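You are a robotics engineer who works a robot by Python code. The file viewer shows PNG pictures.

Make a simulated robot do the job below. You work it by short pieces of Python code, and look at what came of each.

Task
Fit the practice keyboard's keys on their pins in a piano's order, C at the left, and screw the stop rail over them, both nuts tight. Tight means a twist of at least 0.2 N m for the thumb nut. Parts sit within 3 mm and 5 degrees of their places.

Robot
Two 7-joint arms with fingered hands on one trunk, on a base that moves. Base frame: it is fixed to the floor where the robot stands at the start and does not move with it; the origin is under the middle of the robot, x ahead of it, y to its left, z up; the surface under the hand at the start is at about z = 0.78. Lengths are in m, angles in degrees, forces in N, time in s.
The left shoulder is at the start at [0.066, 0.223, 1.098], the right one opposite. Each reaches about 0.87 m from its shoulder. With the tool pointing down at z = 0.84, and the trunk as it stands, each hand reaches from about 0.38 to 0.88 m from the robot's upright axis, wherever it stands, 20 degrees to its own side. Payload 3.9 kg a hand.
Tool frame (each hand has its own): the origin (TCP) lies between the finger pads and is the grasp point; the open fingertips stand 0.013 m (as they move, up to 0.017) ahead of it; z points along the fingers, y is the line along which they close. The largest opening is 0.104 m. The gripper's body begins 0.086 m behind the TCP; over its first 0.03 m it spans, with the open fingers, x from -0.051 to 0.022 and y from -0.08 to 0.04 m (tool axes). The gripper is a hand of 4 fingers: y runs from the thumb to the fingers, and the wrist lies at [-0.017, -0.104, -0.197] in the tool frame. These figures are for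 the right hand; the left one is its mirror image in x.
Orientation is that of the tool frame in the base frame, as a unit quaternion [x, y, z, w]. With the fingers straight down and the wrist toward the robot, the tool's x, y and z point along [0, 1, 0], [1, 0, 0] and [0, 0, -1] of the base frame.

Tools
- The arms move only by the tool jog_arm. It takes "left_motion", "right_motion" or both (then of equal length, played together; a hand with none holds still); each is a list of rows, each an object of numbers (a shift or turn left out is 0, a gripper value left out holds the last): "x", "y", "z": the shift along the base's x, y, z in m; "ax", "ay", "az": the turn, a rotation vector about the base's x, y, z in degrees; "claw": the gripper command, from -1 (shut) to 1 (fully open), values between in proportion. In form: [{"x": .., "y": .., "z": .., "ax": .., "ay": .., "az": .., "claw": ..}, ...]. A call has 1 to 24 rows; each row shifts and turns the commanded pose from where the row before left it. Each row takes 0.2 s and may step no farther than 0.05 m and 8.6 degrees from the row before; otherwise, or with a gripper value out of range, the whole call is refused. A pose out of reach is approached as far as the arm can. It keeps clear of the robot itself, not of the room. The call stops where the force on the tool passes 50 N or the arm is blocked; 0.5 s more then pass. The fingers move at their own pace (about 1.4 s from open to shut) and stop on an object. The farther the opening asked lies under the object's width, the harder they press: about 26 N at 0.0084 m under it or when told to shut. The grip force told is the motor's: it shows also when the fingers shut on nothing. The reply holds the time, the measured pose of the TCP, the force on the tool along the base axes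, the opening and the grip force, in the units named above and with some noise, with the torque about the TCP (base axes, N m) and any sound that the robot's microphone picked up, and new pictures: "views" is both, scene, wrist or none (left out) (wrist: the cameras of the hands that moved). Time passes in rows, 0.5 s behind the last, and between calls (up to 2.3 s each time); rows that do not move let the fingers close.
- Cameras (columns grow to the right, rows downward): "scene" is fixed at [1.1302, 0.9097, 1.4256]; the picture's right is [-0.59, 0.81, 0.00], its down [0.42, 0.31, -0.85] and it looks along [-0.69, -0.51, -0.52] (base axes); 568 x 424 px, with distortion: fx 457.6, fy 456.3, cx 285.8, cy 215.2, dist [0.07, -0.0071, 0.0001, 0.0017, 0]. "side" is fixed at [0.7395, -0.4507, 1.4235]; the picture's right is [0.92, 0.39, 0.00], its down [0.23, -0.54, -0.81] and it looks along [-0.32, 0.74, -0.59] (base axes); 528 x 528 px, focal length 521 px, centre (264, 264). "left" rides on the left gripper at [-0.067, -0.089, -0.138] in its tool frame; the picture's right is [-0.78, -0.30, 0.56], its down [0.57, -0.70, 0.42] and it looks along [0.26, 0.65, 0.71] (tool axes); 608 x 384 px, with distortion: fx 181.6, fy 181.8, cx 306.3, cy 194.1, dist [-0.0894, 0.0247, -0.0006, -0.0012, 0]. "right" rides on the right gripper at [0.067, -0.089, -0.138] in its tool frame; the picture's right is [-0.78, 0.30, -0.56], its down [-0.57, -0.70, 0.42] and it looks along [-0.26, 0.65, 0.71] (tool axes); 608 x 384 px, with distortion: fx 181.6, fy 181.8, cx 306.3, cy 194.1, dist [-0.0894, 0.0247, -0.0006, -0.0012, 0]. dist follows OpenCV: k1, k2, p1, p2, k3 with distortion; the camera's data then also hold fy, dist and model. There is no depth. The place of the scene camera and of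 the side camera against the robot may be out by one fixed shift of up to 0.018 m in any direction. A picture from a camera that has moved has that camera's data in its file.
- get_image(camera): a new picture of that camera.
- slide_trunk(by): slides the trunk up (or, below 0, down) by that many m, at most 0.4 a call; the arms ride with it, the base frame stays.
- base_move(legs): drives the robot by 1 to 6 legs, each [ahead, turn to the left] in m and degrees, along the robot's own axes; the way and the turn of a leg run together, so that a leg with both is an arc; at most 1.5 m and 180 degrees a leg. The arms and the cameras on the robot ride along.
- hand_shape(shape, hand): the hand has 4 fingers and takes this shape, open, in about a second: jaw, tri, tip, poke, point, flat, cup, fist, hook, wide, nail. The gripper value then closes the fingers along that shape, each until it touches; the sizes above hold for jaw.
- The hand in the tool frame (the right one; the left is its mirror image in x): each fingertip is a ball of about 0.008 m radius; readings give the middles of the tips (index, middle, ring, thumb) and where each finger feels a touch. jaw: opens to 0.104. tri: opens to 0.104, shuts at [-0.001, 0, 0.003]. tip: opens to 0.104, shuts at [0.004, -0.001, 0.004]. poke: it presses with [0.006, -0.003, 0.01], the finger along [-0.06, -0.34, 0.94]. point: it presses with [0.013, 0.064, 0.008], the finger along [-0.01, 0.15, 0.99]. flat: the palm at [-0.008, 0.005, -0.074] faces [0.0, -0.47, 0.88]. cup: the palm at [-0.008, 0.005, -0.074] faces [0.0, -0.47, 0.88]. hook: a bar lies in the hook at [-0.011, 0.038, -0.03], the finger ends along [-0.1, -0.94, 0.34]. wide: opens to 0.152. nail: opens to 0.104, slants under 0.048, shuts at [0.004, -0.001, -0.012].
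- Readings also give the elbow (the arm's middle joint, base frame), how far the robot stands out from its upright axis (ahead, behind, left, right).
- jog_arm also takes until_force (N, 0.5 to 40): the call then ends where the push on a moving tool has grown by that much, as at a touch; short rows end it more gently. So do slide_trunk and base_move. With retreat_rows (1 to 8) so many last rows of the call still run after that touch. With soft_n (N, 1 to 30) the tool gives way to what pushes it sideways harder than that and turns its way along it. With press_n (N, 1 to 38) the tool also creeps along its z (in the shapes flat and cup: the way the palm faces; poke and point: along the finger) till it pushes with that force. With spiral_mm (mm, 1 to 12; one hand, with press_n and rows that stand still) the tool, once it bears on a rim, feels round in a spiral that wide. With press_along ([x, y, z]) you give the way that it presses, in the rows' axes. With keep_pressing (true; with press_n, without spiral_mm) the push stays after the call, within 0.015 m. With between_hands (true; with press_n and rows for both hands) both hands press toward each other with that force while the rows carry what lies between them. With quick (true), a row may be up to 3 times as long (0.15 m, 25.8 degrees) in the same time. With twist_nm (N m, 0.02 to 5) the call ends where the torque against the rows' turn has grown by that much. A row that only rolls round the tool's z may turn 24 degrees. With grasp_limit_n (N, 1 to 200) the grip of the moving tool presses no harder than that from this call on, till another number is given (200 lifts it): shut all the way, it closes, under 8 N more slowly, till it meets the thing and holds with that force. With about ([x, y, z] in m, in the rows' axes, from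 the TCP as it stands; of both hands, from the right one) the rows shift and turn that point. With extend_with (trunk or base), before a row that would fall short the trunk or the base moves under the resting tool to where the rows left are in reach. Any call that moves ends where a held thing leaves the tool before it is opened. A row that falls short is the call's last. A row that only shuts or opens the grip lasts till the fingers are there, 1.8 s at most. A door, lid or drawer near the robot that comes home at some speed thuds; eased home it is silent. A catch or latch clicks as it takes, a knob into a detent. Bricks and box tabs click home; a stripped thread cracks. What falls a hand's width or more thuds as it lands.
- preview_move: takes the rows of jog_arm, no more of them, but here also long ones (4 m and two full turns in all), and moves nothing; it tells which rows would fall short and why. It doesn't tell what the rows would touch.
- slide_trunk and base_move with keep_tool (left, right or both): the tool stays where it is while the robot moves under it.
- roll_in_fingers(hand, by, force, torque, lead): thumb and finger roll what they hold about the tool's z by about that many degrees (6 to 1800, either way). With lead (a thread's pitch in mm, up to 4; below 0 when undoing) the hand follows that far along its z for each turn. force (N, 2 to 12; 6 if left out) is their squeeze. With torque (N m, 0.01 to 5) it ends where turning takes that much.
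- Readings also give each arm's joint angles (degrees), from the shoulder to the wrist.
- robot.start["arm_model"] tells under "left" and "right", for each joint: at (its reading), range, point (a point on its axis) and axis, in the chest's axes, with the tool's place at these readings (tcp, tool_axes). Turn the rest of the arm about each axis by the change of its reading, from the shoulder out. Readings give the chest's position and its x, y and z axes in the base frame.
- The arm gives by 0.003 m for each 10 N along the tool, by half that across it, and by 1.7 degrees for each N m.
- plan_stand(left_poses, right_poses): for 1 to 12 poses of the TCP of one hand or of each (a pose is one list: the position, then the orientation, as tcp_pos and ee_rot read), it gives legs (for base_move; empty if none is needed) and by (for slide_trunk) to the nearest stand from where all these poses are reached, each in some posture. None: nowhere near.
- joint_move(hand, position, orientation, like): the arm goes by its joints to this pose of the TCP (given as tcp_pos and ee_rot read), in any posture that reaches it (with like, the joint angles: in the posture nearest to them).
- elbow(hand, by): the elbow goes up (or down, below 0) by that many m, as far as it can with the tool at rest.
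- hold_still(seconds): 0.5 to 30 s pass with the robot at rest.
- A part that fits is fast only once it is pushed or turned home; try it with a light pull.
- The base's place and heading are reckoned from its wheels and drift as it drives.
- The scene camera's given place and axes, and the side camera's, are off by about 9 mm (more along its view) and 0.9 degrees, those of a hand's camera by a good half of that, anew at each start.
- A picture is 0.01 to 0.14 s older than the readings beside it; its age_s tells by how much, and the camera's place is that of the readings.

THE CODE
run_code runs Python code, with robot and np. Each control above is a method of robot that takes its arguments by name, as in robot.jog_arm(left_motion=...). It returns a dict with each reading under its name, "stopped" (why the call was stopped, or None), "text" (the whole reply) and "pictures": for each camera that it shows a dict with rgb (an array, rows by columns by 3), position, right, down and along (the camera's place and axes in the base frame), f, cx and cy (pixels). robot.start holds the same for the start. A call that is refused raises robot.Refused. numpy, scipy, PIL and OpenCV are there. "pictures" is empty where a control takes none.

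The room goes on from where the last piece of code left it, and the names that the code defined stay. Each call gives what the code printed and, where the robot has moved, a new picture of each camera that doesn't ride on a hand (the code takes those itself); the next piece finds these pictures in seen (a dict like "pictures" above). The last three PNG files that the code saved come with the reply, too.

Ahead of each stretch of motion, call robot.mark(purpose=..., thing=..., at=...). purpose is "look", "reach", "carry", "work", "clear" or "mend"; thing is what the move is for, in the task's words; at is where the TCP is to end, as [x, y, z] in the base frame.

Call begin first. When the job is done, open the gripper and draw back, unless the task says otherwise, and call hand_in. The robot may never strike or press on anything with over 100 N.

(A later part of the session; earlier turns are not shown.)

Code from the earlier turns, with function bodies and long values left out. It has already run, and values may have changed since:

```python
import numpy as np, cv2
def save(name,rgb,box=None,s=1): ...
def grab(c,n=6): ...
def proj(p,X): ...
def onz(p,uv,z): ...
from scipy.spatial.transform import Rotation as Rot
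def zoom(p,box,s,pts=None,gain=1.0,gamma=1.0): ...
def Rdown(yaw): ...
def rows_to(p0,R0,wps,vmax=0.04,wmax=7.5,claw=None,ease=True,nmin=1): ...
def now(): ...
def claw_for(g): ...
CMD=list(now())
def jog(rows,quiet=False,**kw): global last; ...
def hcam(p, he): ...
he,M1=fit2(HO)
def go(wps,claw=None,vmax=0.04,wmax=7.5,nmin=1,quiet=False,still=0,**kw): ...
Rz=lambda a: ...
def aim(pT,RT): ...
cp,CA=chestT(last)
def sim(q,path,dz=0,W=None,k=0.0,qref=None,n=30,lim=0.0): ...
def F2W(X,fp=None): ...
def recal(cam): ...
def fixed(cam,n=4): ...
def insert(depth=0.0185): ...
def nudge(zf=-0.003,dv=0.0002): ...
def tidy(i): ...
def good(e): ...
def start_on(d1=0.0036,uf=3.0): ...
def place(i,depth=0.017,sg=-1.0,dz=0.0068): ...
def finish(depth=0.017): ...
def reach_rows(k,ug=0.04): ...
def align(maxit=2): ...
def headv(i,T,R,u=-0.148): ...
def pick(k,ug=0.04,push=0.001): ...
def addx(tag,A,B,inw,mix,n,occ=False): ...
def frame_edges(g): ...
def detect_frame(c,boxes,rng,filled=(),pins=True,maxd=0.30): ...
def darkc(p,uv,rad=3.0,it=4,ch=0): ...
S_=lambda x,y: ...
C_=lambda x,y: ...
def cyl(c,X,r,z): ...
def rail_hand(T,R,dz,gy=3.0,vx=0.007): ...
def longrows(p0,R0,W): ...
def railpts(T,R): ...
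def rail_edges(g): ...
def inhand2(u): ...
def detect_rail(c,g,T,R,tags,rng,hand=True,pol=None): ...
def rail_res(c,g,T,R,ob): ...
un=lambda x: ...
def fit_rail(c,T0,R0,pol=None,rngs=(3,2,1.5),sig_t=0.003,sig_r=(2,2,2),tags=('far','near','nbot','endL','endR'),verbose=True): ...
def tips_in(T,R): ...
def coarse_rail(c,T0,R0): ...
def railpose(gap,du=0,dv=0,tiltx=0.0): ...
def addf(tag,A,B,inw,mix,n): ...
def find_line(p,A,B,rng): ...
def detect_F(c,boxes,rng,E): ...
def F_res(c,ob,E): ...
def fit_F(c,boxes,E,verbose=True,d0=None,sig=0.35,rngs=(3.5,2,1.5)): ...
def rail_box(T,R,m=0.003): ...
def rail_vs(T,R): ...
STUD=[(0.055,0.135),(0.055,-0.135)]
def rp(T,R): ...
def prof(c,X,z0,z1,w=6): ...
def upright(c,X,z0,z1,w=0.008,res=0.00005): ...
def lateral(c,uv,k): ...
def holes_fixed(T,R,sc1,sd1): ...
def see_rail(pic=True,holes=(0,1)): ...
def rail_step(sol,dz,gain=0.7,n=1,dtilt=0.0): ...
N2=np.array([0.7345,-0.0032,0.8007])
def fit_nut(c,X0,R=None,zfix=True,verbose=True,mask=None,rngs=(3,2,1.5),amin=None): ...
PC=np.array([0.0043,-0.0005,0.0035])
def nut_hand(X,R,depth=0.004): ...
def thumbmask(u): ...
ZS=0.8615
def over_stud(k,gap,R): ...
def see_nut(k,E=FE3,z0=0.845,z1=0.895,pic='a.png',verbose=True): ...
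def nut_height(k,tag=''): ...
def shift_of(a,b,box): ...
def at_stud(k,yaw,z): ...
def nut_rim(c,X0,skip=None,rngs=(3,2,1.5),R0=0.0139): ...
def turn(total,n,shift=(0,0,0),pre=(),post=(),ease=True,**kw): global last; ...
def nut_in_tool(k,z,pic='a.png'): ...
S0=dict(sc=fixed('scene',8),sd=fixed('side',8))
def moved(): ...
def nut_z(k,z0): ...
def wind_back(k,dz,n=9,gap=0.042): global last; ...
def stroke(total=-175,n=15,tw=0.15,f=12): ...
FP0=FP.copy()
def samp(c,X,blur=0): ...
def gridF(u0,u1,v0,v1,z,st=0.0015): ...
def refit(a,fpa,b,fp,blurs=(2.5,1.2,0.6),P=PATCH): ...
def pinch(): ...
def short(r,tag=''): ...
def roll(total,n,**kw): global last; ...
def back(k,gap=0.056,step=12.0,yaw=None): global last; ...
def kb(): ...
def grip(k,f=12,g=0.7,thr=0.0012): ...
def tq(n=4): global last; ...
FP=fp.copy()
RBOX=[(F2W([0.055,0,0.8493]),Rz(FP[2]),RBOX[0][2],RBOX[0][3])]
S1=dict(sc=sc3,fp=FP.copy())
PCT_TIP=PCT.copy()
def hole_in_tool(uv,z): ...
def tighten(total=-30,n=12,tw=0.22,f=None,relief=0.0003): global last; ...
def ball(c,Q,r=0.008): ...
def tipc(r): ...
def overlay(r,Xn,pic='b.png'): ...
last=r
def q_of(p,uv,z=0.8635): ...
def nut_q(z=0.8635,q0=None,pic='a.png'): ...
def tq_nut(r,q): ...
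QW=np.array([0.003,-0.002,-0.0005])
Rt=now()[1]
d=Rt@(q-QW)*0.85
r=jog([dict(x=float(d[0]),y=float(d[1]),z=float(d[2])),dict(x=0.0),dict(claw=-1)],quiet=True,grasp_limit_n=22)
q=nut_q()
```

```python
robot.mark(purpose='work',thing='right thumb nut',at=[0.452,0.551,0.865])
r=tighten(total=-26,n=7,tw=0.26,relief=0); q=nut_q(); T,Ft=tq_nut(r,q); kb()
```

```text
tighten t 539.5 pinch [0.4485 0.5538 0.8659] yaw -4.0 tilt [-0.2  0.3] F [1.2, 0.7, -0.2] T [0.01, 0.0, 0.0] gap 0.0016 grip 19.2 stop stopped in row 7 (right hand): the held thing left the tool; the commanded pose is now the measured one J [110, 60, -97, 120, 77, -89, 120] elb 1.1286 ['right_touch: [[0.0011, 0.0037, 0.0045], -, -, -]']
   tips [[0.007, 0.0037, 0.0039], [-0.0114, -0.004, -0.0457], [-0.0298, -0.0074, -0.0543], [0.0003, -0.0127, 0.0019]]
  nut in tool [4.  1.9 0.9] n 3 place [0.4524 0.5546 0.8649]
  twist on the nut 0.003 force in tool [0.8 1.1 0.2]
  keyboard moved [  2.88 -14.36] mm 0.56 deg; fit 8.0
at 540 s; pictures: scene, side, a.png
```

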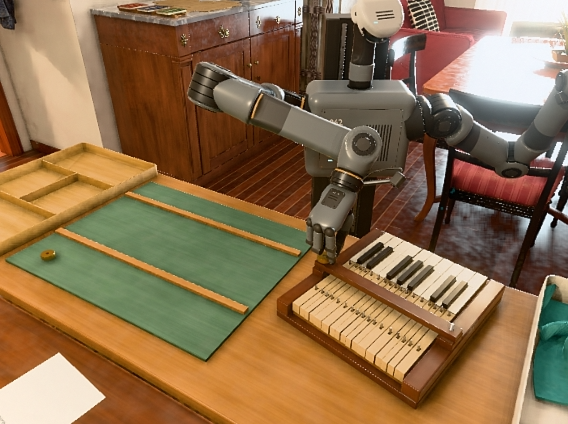

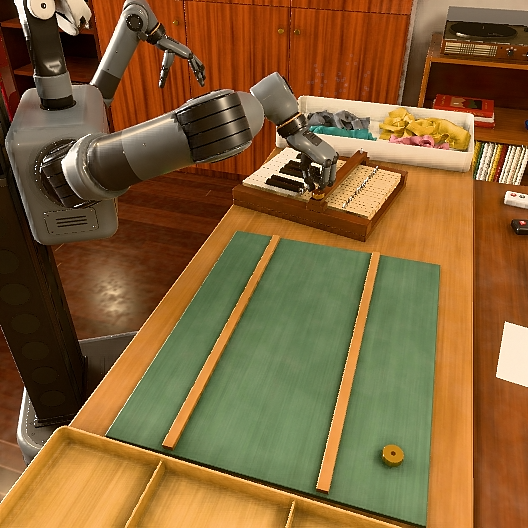

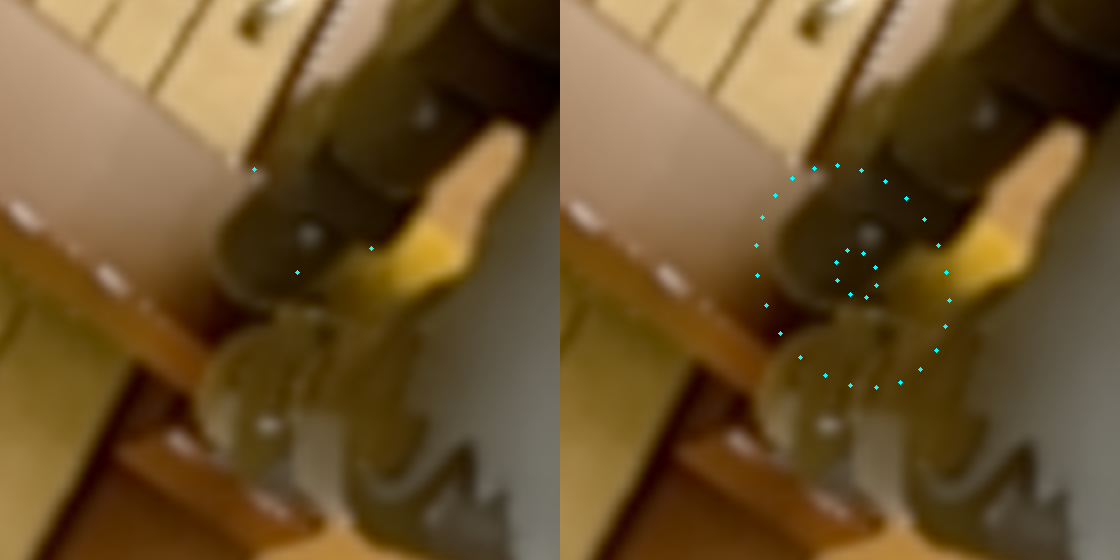

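```python
print([l for l in last['text'].split('\n') if not l.startswith(('left_','right_'))])
sc6=fixed('scene',16); sd6=fixed('side',16)
fp,e=refit(S1['sc'],S1['fp'],sc6,FP+[0.0029,-0.0144,np.radians(0.56)]); print(fp,e,'from start',((fp-FP0)[:2]*1000).round(1),np.degrees(fp[2]-FP0[2]))
fp2,e=refit(S0['sc'],FP0,sc6,fp); print(fp2,e)
FP=(fp+fp2)/2; RBOX=[(F2W([0.055,0,0.8493]),Rz(FP[2]),RBOX[0][2],RBOX[0][3])]; S1=dict(sc=sc6,fp=FP.copy())
print([F2W([*s,ZS]).round(4) for s in STUD])
save('s1.png',zoom(sc6,(265,200,565,420),4,gamma=0.8))
save('s2.png',zoom(sd6,(225,110,445,255),6,gamma=0.8))
print(N2 if 'N2' in globals() else None, PC)
```

```text
['clock: 539.5', "right joints allow a turn about the tool's z of: [100.0, -260.0]", 'trunk travel left (down, up): [-0.433, 0.507]', 'robot x, y, heading: [-0.0711, 0.3065, 36.0]', 'stands out: [0.61, 0.235, 0.557, 0.435]', 'chest position: [-0.0716, 0.3094, 0.9805]', 'chest axes: [[0.8095, 0.5872, 0.0001], [-0.5872, 0.8095, 0.0003], [0.0001, -0.0003, 1.0]]', 'stops so far: 1', 'stopped in row 7 (right hand): the held thing left the tool; the commanded pose is now the measured one']
[ 0.41716494  0.68029856 -0.12548927] 7.978813969643411 from start [-16.6  -0.6] -2.9763261187435806
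[ 0.41717486  0.68023393 -0.12498084] 9.211605935737504
[array([0.4886, 0.8073, 0.8615]), array([0.4549, 0.5395, 0.8615])]
[ 0.7345 -0.0032  0.8007] [ 0.0043 -0.0005  0.0035]
at 540 s; pictures: s1.png, s2.png
```

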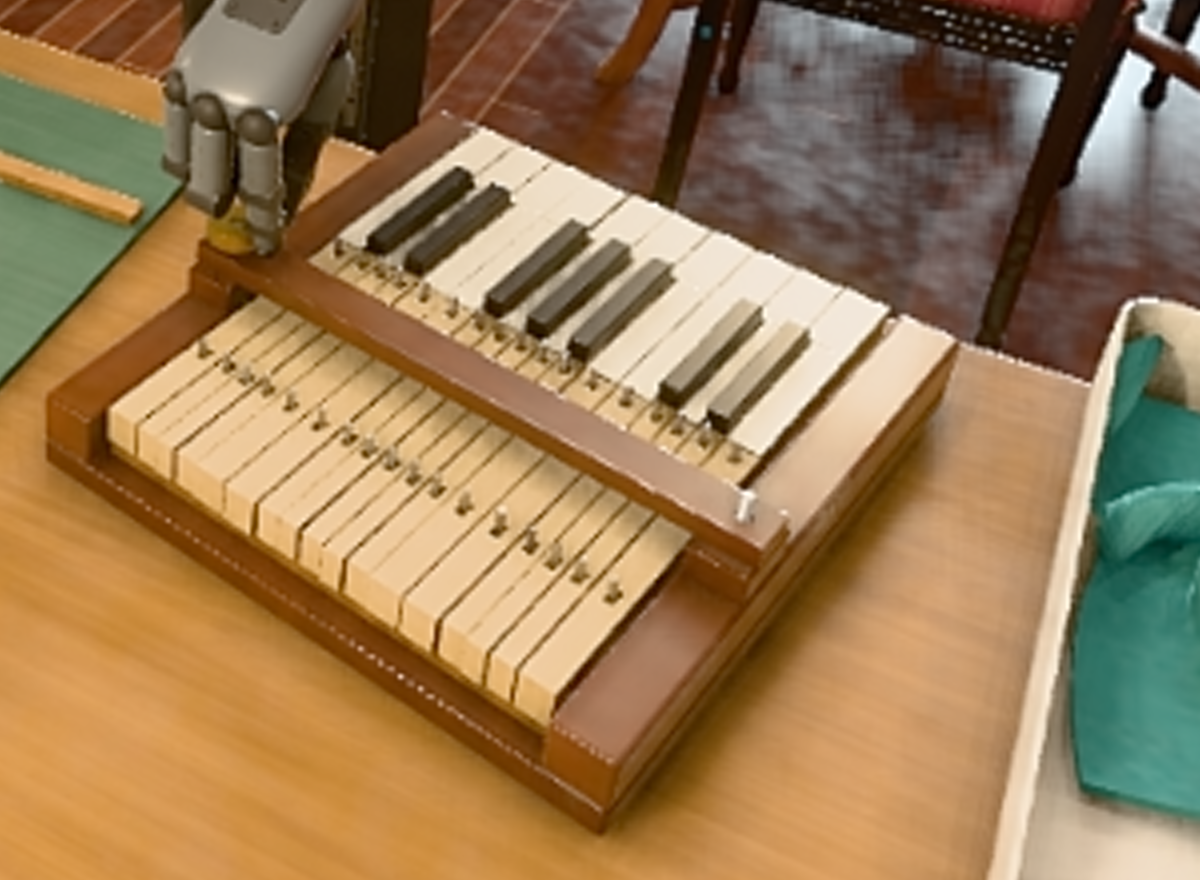

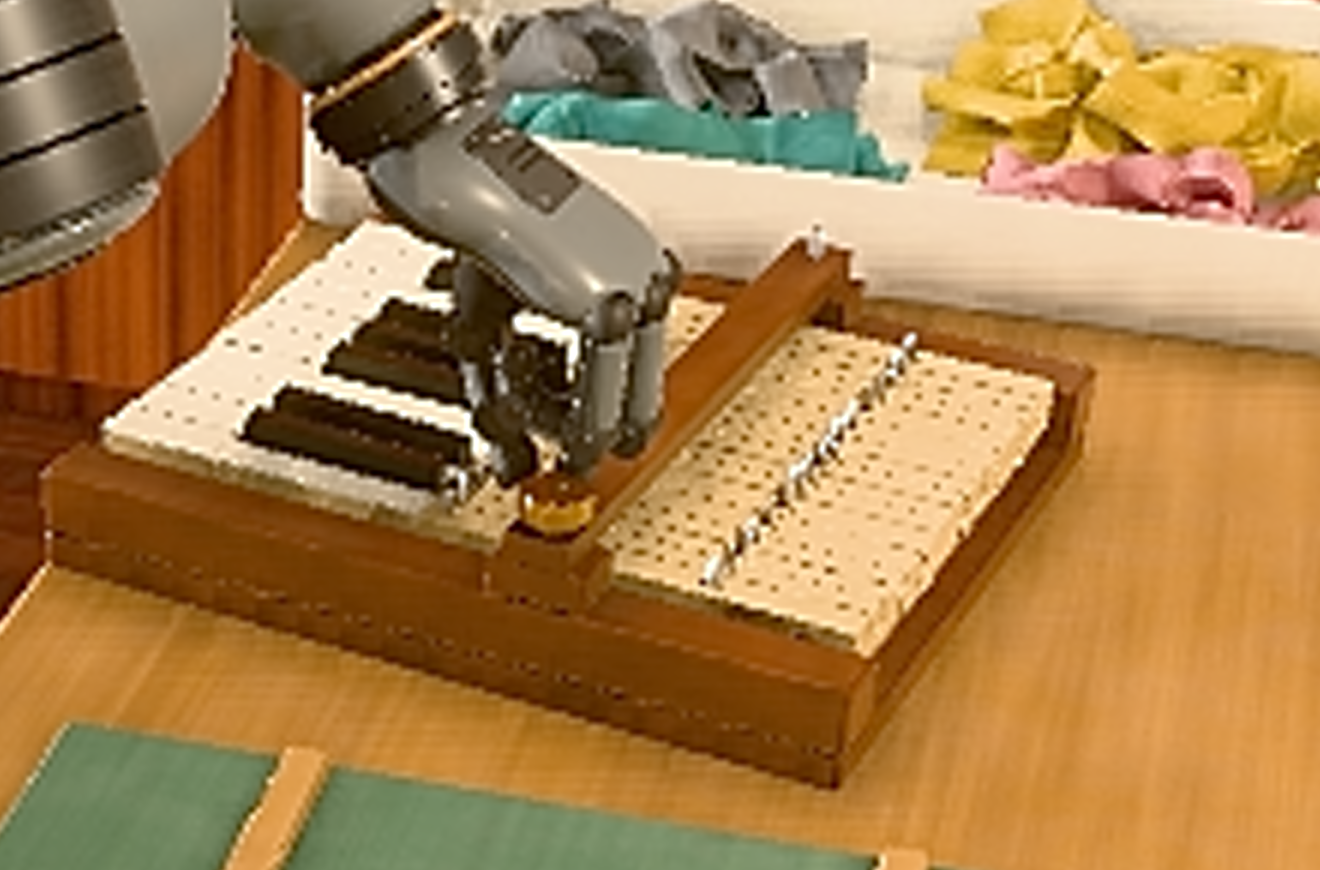

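```python
CMD[:]=list(now()); PCT=PCT_TIP.copy()
R=Rdown(10); hov=nut_hand(np.array(N2),R)+[0,0,0.040]
p0=CMD[0]
W=[(p0+[0,0.003,0.02],CMD[1]),(p0+[0.03,-0.05,0.05],Rdown(-2)),(hov+[-0.03,0.06,0.035],Rdown(9)),(hov,R)]
rows=rows_to(CMD[0],CMD[1],W,0.04,7.5); print(len(rows),hov)
print(robot.preview_move(right_motion=rows)['text'][:400])
# the left stud: which yaws are in reach
XL=F2W([*STUD[0],0.866])
for y0 in (172,150,130):
    Wl=[(XL+[0,-0.1,0.05],Rdown(60)),(XL,Rdown(y0))]+[(XL,Rdown(y)) for y in range(y0-30,-61,-30)]
    print(y0,robot.preview_move(right_motion=longrows(CMD[0],CMD[1],Wl))['text'][:600])
```

```text
17 [ 0.73469065 -0.00687269  0.8416    ]
every row is in reach
right fingertips at the last pose, as now bent (base frame): [[0.738, 0.001, 0.839], [0.734, -0.017, 0.889], [0.733, -0.037, 0.897], [0.722, -0.008, 0.841]]
172 right hand would fall short: row 2, 3, 4, 5, 8, 9 (row 2: the arm is stretched; short by 0.058 m and 58.0 degrees; no clear posture reaches the last pose from here; it does with the base 0.2 m ahead and 0.0 to the left; with extend_with the robot looks for a place from which the rows are in reach)
right fingertips at the last pose, as now bent (base frame): [[0.496, 0.811, 0.863], [0.48, 0.801, 0.913], [0.465, 0.789, 0.921], [0.479, 0.816, 0.865]]
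150 right hand would fall short: row 2, 3, 4, 7, 8, 9 (row 2: the arm is stretched; short by 0.049 m and 40.0 degrees; no clear posture reaches the last pose from here; it does with the base 0.3 m ahead and 0.0 to the left; with extend_with the robot looks for a place from which the rows are in reach)
right fingertips at the last pose, as now bent (base frame): [[0.497, 0.808, 0.863], [0.478, 0.805, 0.913], [0.46, 0.799, 0.921], [0.482, 0.82, 0.865]]
130 right hand would fall short: row 2, 3, 4, 7, 8 (row 2: the arm is stretched; short by 0.038 m and 24.0 degrees; no clear posture reaches the last pose from here; it does with the base 0.2 m ahead and 0.0 to the left; with extend_with the robot looks for a place from which the rows are in reach)
right fingertips at the last pose, as now bent (base frame): [[0.497, 0.81, 0.863], [0.479, 0.804, 0.913], [0.462, 0.794, 0.921], [0.481, 0.818, 0.865]]
at 540 s; pictures: scene, side
```

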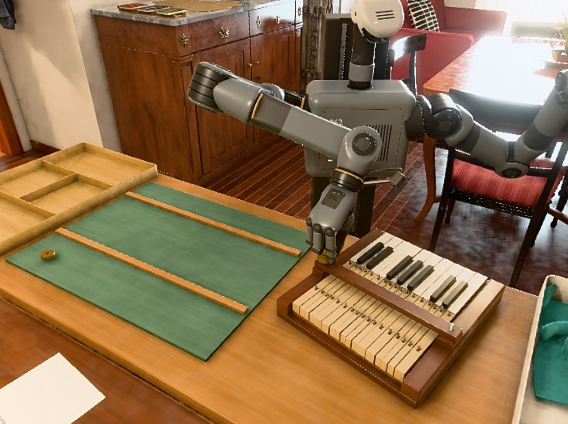

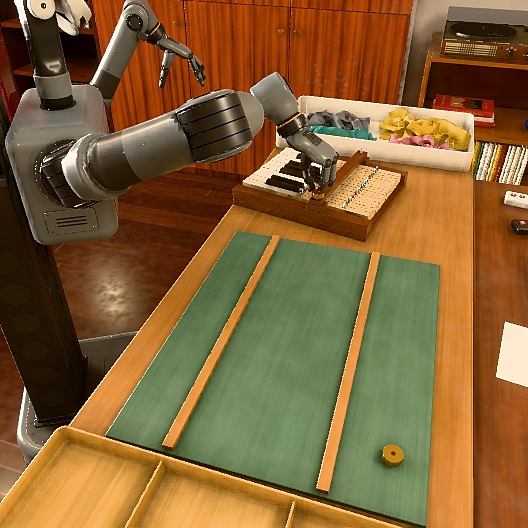

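```python
import re
for y0 in (110,100,90,80,70):
    ys=list(range(y0-10,-61,-10))
    Wl=[(XL+[0,-0.1,0.05],Rdown(60)),(XL,Rdown(y0))]+[(XL,Rdown(y)) for y in ys]
    t_=robot.preview_move(right_motion=longrows(CMD[0],CMD[1],Wl))['text'].split('\n')[0]
    m=re.search(r'row ([\d, ]+) \(',t_); print(y0,[([None,None,y0]+ys)[int(i)] for i in m.group(1).split(',')] if m else '',t_[t_.find('('):][:140])
qj=last['right_joint angles']
print(cp,last['chest position'])
path=[(hov,Rdown(10)),(F2W([*STUD[1],0.92]),Rdown(40))]+[(XL,Rdown(y)) for y in (80,60,40,20,0,-20)]
for q_ in sim(qj,path): print(q_)
```

```text
110 [110, 100, 90, 0, -10, -20, -30, -40, -50, -60] (row 2: the arm is stretched; short by 0.021 m and 9.0 degrees; no clear posture reaches the last pose from here; it does with the base 0.3 
100 [100, 90, 0, -10, -20, -30, -40, -50, -60] (row 2: the arm is stretched; short by 0.011 m and 4.0 degrees; no clear posture reaches the last pose from here; it does with the base 0.3 
90 [0, -10, -20, -30, -40, -50, -60] (row 11: the arm is stretched; short by 0.001 m and 10.0 degrees; no clear posture reaches the last pose from here; it does with the base 0.
80 [0, -10, -20, -30, -40, -50, -60] (row 10: the arm is stretched; short by 0.001 m and 10.0 degrees; no clear posture reaches the last pose from here; it does with the base 0.
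70 [0, -10, -20, -30, -40, -50, -60] (row 9: the arm is stretched; short by 0.001 m and 10.0 degrees; no clear posture reaches the last pose from here; it does with the base 0.3
[-0.0719  0.3095  1.0961] [-0.0716, 0.3094, 0.9805]
[  87.  107. -122.   79.  112.  -25.    7.]
[ 102.   75. -106.  129.   57.  -56.   85.]
[ 91.  17. -88.  45. 101. -43.   1.]
[  97.   19. -102.   55.   89.  -39.   41.]
[ 100.   15. -108.   55.   82.  -47.   68.]
[ 100.    6. -110.   44.   84.  -59.   83.]
[ -54.  -43. -183.   -3.  106.   16.  -14.]
[  -56.   240.  -538. -1126.  -371.   537.   835.]
at 540 s; pictures: scene, side
```

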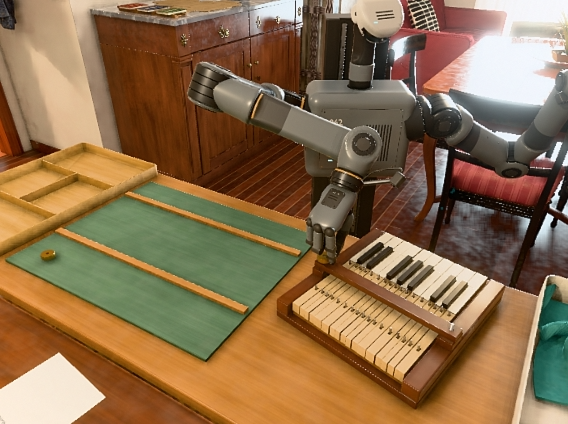

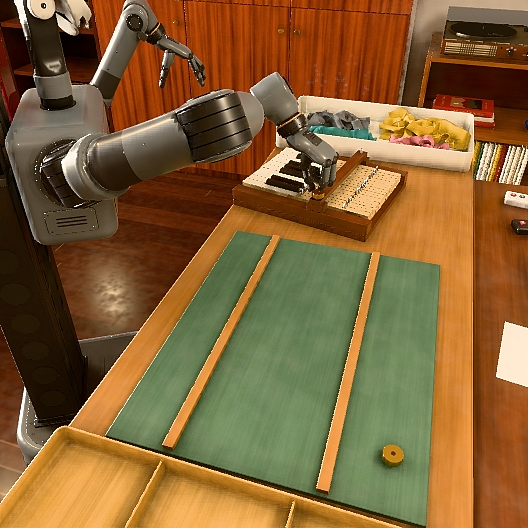

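```python
sc7=fixed('scene',8); sd7=fixed('side',8); L7=grab('left',6)
def floorgrid(c,s,z=0.0,xr=(-1.2,0.6),yr=(-0.6,1.4),st=0.2):
    im=zoom(c,(0,0,c['rgb'].shape[1]-1,c['rgb'].shape[0]-1),s,gamma=0.6)
    for x in np.arange(xr[0],xr[1]+1e-6,st):
        for y in np.arange(yr[0],yr[1]+1e-6,st):
            P=np.array([x,y,z]); v=P-c['position']
            if v@c['along']<0.45*np.linalg.norm(v): continue
            u=proj(c,P).ravel()*s
            if 0<=u[0]<im.shape[1] and 0<=u[1]<im.shape[0]:
                cv2.circle(im,(int(u[0]),int(u[1])),2,(0,255,255),-1); cv2.putText(im,'%.1f,%.1f'%(x,y),(int(u[0])+3,int(u[1])),0,0.33,(0,255,0),1)
    return im
save('s1.png',floorgrid(sc7,2.5)); save('s2.png',floorgrid(sd7,2)); save('s3.png',floorgrid(L7,2.4))
print(robot.plan_stand(right_poses=[list(map(float,np.r_[XL,Rot.from_matrix(Rdown(y)).as_quat()])) for y in (0,45,90,130,170)])['text'])
```

```text
legs: [[0.0, 56.3], [0.2704, 0.0], [0.0, -26.3]]
by: 0.0
at 540 s; pictures: scene, side, s1.png, s2.png, s3.png
```

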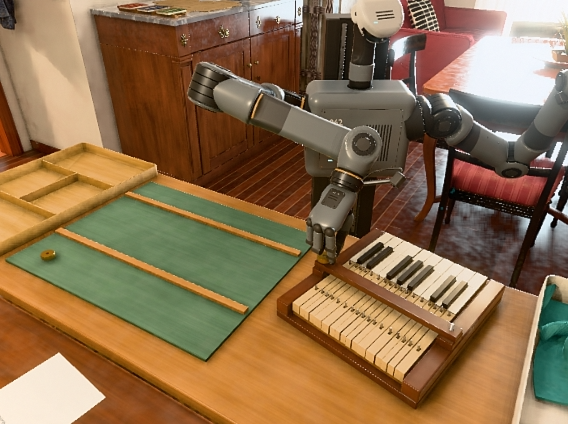

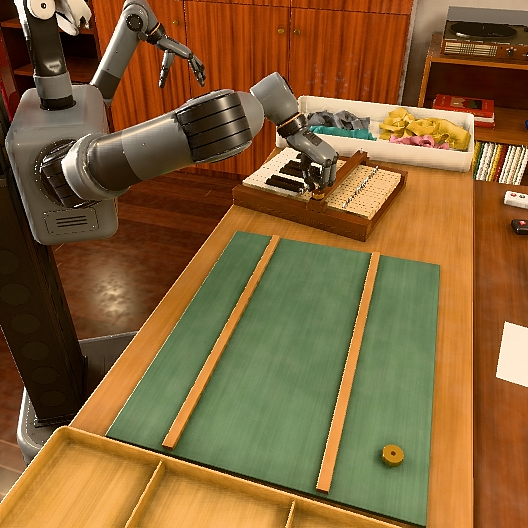

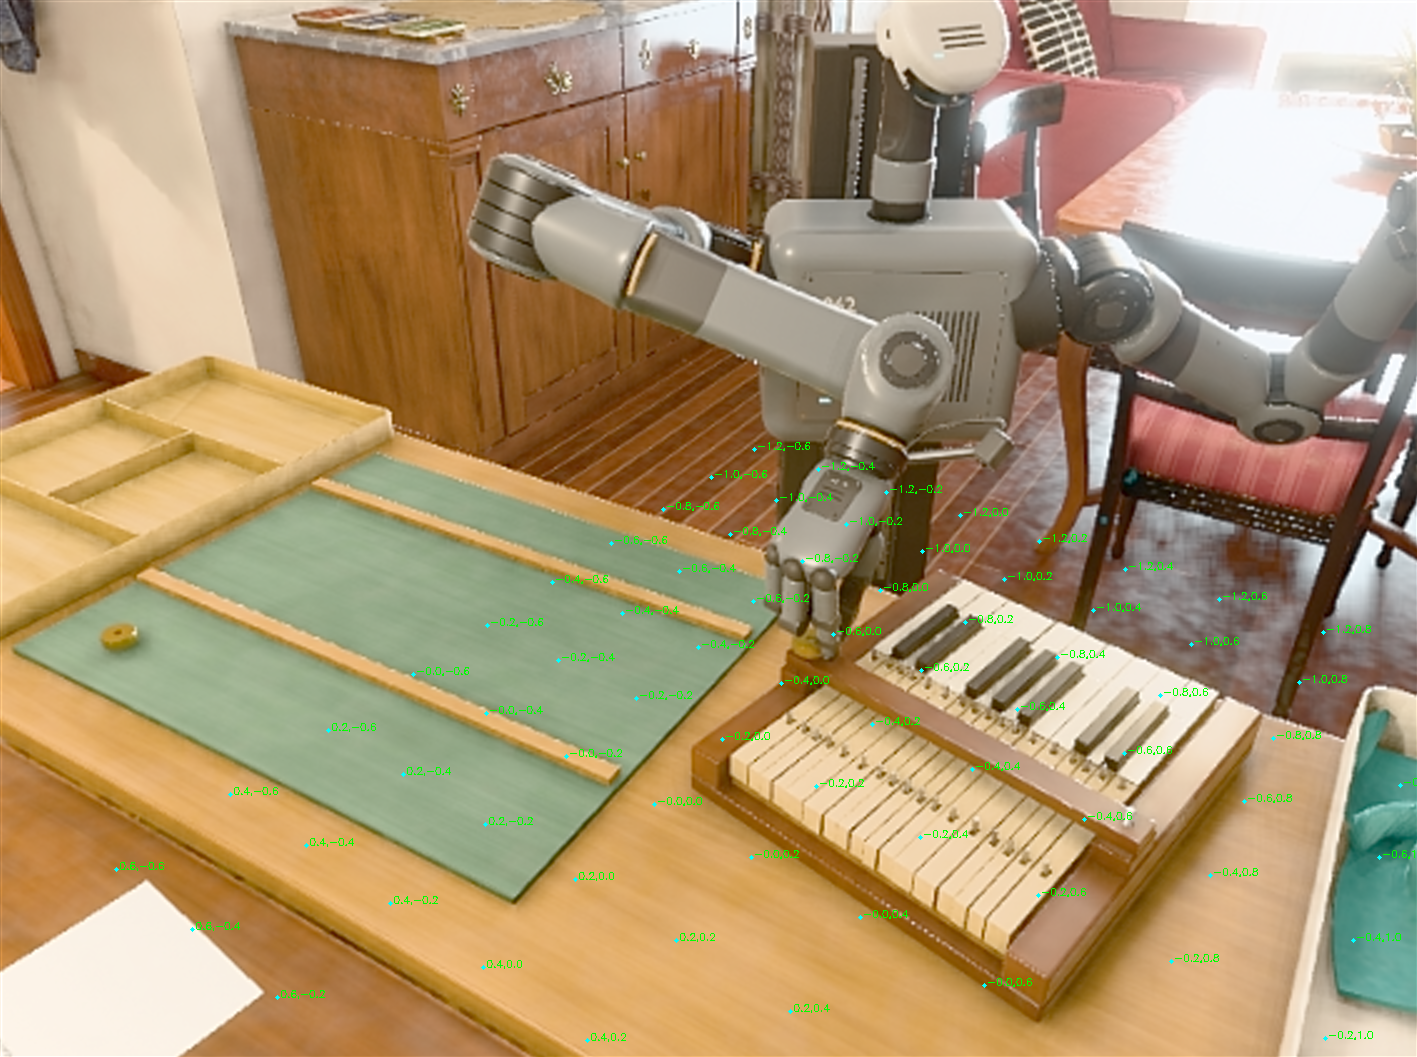

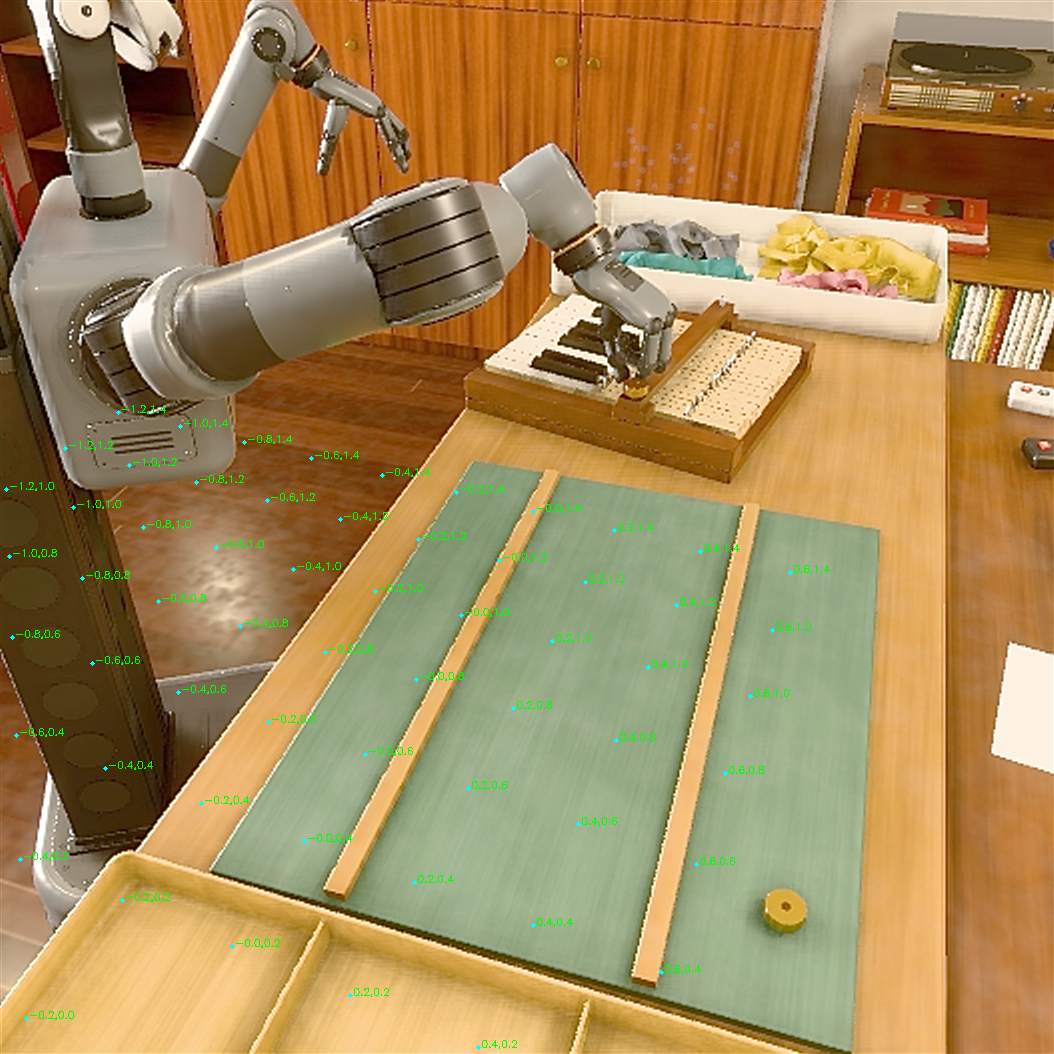

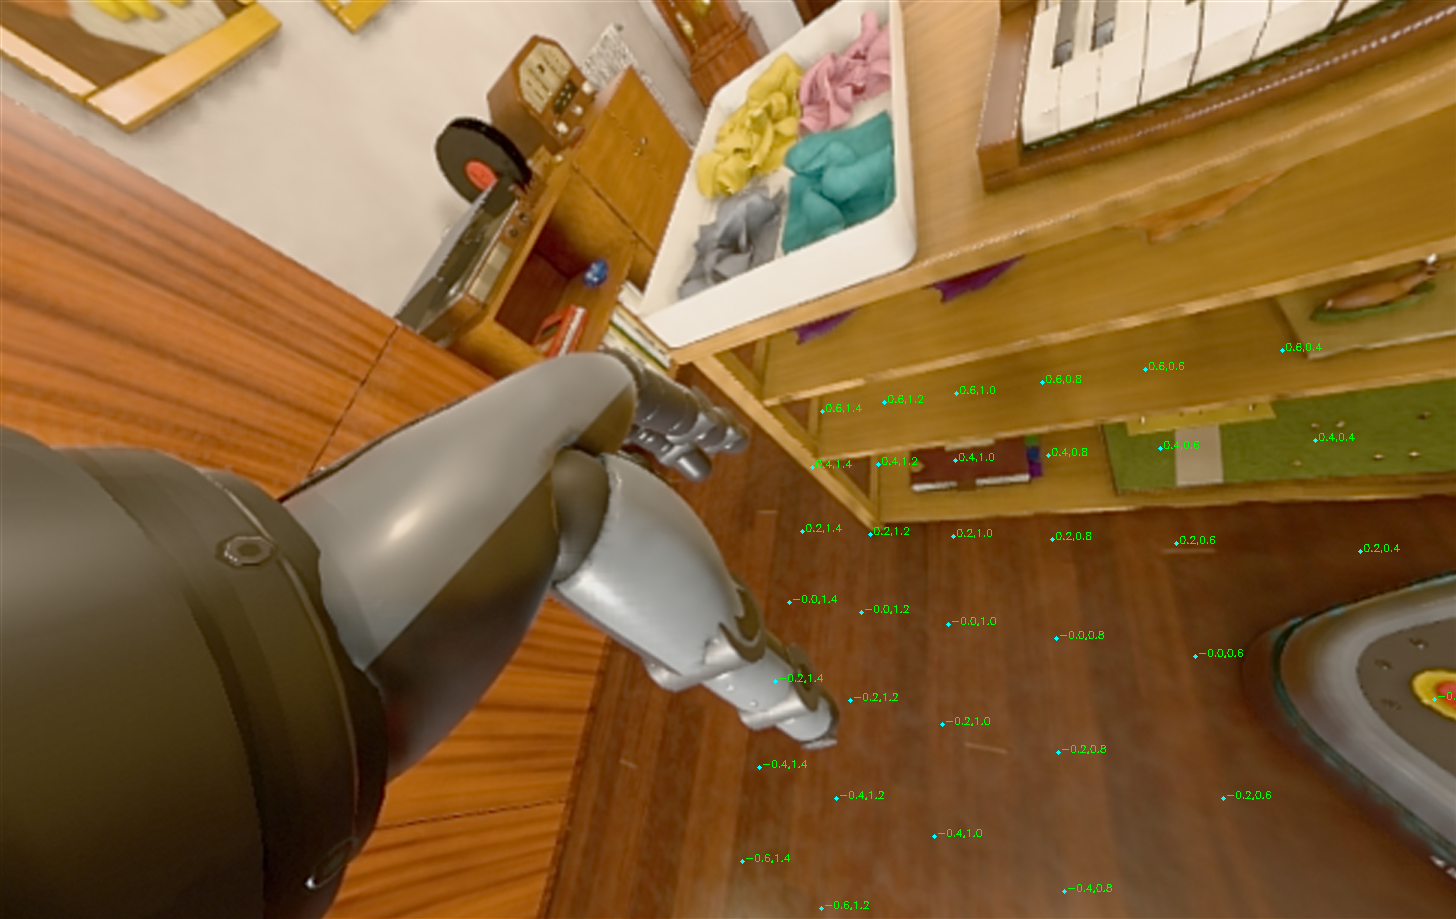

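```python
for uv in ((450,92),(520,108),(566,122)):
    print([onz(sc7,np.array(uv,float),z).round(2) for z in (0.8,0.9,1.0)])
BC=np.array([-0.0711,0.3065,0])
for H in (70,80,90):
    D=H-36; Xr=BC+Rz(np.radians(-D))@(XL-BC)
    ys=list(range(180,-41,-20))
    Wl=[(hov+[0,0,0.08],Rdown(10)),(Xr+[0,0,0.03],Rdown(90-D))]+[(Xr,Rdown(135-D))]+[(Xr,Rdown(y-D)) for y in ys]
    t_=robot.preview_move(right_motion=longrows(CMD[0],CMD[1],Wl))['text'].split('\n')[0]
    m=re.search(r'row ([\d, ]+) \(',t_); print(H,Xr.round(3),[([None,'hov',90,135]+ys)[int(i)] for i in m.group(1).split(',')] if m else '',t_[max(0,t_.find('(')):][:100])
    for y,q_ in zip(['hov',90,135]+ys,sim([86,65,-74,122,64,-98,109],Wl,dz=0.9805-1.0961)): 
        if y in ('hov',90,160,80,0,-20): print('    ',y,q_)
```

```text
[array([-0.99,  0.31,  0.8 ]), array([-0.65,  0.41,  0.9 ]), array([-0.31,  0.5 ,  1.  ])]
[array([-0.93,  0.61,  0.8 ]), array([-0.6 ,  0.66,  0.9 ]), array([-0.27,  0.71,  1.  ])]
[array([-0.86,  0.78,  0.8 ]), array([-0.54,  0.8 ,  0.9 ]), array([-0.22,  0.82,  1.  ])]
70 [0.673 0.409 0.866] [180, 160] (row 4: the arm is stretched; short by 0.0 m and 18.0 degrees; another posture of the arm reaches th
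     hov [ 77. 115. -81.  77. 105. -56.   6.]
     90 [ 83.  86. -75.  92. 101. -56.   5.]
     160 [  78.   49.  -36.   34.  100. -107.  -83.]
     80 [ 52.  77. -38.  96.  76. -67.  20.]
     0 [  65.   60.  -50.   88.   47. -110.   99.]
     -20 [  69.   52.  -51.   77.   47. -120.  113.]
80 [0.679 0.278 0.866]  every row is in reach
     hov [ 77. 115. -81.  77. 105. -56.   6.]
     90 [ 80. 104. -76.  99. 104. -53.   4.]
     160 [ 81.  77. -72.  51. 134. -95. -84.]
     80 [ 81. 105. -83. 105.  93. -48.  22.]
     0 [ 85.  87. -84. 101.  69. -96. 111.]
     -20 [  86.   80.  -84.   92.   74. -107.  126.]
90 [0.663 0.148 0.866]  every row is in reach
     hov [ 77. 115. -81.  77. 105. -56.   6.]
     90 [ 79. 120. -80. 104. 109. -51.   0.]
     160 [ 83.  95. -84.  59. 143. -92. -87.]
     80 [ 76. 121. -83. 109.  98. -45.  18.]
     0 [ 73. 104. -77. 108.  70. -94. 111.]
     -20 [  75.   97.  -77.  100.   74. -106.  126.]
at 540 s; pictures: scene, side
```

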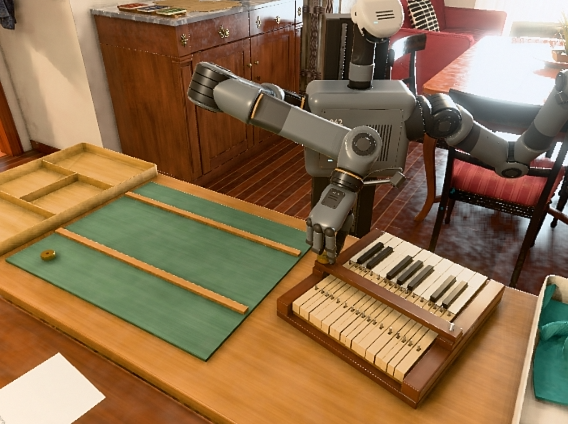

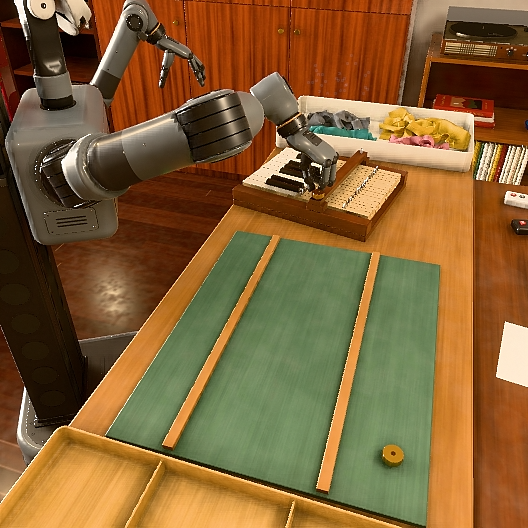

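```python
robot.mark(purpose='reach',thing='second thumb nut',at=[float(x) for x in hov-[0,0,0.04]])
CMD[:]=list(now()); p0=CMD[0]
W=[(p0+[0,0.003,0.02],CMD[1]),(p0+[0.03,-0.05,0.05],Rdown(-2)),(hov+[-0.03,0.06,0.035],Rdown(9)),(hov,Rdown(10))]
rows=rows_to(CMD[0],CMD[1],W,0.04,7.5); rows.insert(0,dict(y=0.001,z=0.003)); rows[-2]['y']-=0.001; rows[-2]['z']-=0.003
rows[3]['claw']=claw_for(0.062)
r=jog(rows,quiet=True,grasp_limit_n=12); short(r,'hover'); kb()
p=grab('right',10); c=hcam(p,he); X,pts=fit_nut(c,np.array(N2)); print((X-N2)*1000)
u=proj(c,X).ravel(); box=(u[0]-25,u[1]-25,u[0]+25,u[1]+25)
save('a.png',np.hstack([zoom(c,box,12,pts,gamma=0.7),zoom(c,box,12,np.vstack([cyl(c,X,0.0139,X[2]),cyl(c,X,0.003,X[2])[::3]]),gamma=0.7)]))
```

```text
hover t 544.2 pinch [ 0.7318 -0.0018  0.8415] yaw 9.7 tilt [-0.2  0.1] F [0.3, 0.0, 0.2] T [0.0, -0.02, -0.02] gap 0.0623 grip 0.0 stop None J [97, 115, -111, 81, 103, -44, 8] elb 1.0779 []
  keyboard moved [ 0.27 -0.4 ] mm 0.12 deg; fit 5.3
  nut [ 0.7354 -0.0034  0.8007] rim n 13 res [-0.1  0.2  0.2  0.2  1.1  0.4  0.2  0.2  0.   0.  -0.  -0.1 -0. ] hole [-0.09  0.08]
[ 0.90387683 -0.16475115 -0.00891182]
at 544 s; pictures: scene, side, a.png
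```

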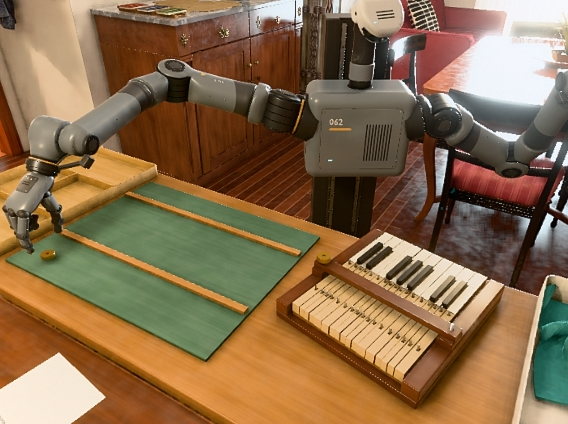

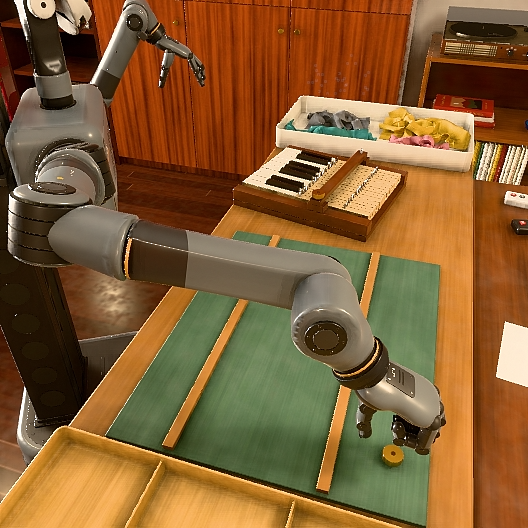

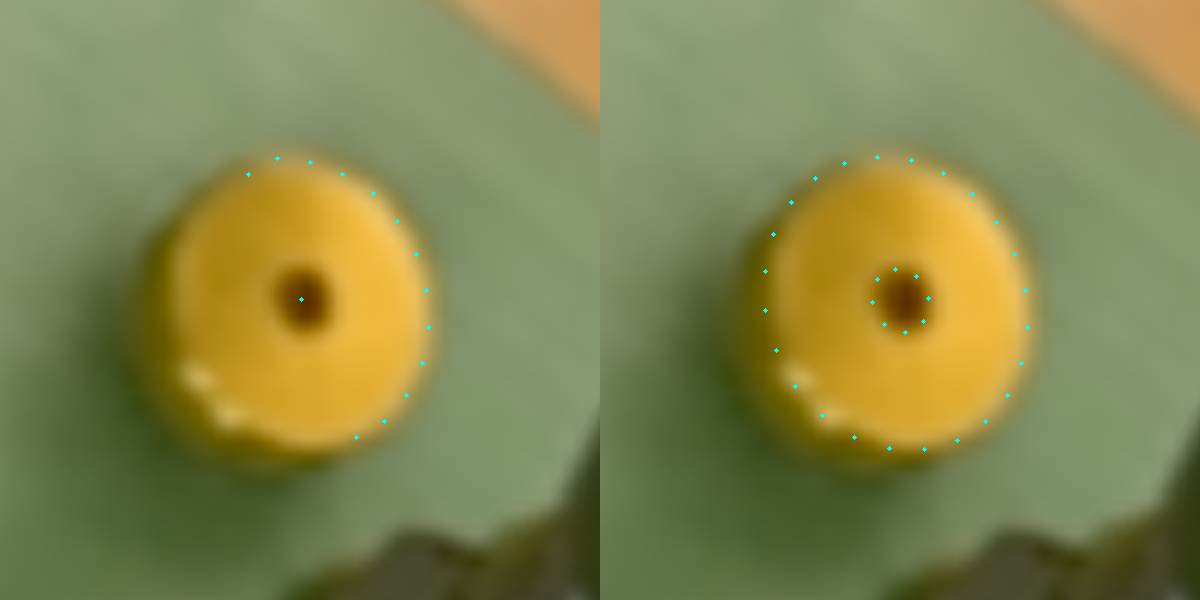

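```python
R=Rdown(10); pc,Rc=aim(nut_hand(X,R),R)
r=go([(pc+[0,0,0.012],Rc),(pc,Rc)],claw=claw_for(0.040),vmax=0.009,quiet=True); short(r,'down')
QW=np.array([0.004,-0.0012,-0.0005]); q=nut_q(z=0.8007)
```

```text
down t 545.7 pinch [ 0.7331 -0.0036  0.8021] yaw 10.2 tilt [0.  0.2] F [-0.3, -0.4, -0.1] T [-0.01, 0.05, 0.03] gap 0.0401 grip 0.0 stop None J [93, 113, -114, 80, 106, -38, 7] elb 1.0779 []
  nut in tool [4.4 0.1 0. ] n 11 place [ 0.7343 -0.0031  0.8021]
at 546 s; pictures: scene, side, a.png
```

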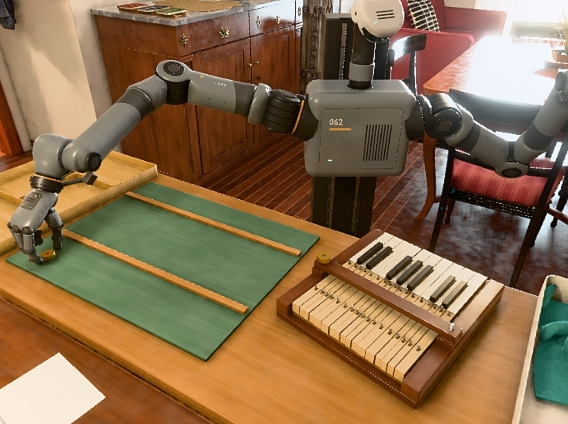

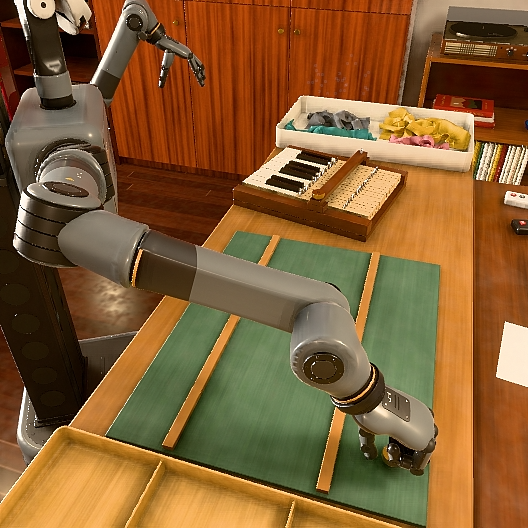

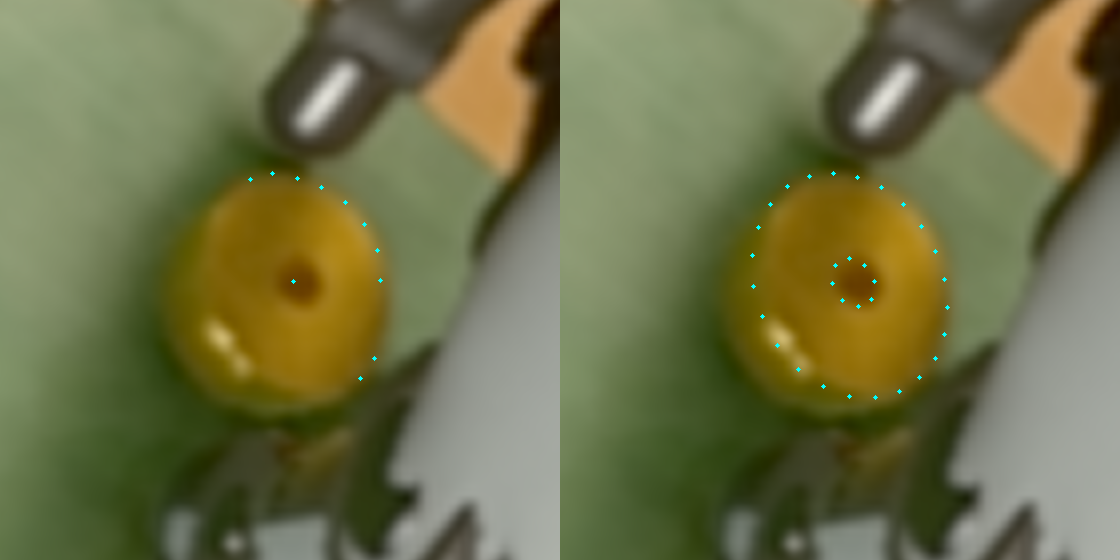

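```python
r=jog([dict(claw=-1)],quiet=True,grasp_limit_n=12); short(r,'grip'); print(r['right_fingertips'])
q=nut_q(z=0.8007)
```

```text
grip t 547.0 pinch [ 0.7332 -0.0033  0.8017] yaw 10.2 tilt [0.  0.1] F [0.1, 0.5, 0.3] T [0.03, -0.04, -0.01] gap 0.0255 grip 12.1 stop None J [93, 113, -114, 80, 106, -38, 7] elb 1.0754 ['right_touch: [[0.0069, 0.0127, 0.003], -, -, [-0.001, -0.0133, 0.0026]]']
[[0.0082, 0.017, 0.0029], [-0.0112, -0.0029, -0.0479], [-0.0298, -0.0073, -0.0562], [-0.0006, -0.02, 0.002]]
  nut in tool [ 6.5  1.  -0.4] n 7 place [ 7.350e-01 -4.000e-04  8.021e-01]
at 547 s; pictures: scene, side, a.png
```

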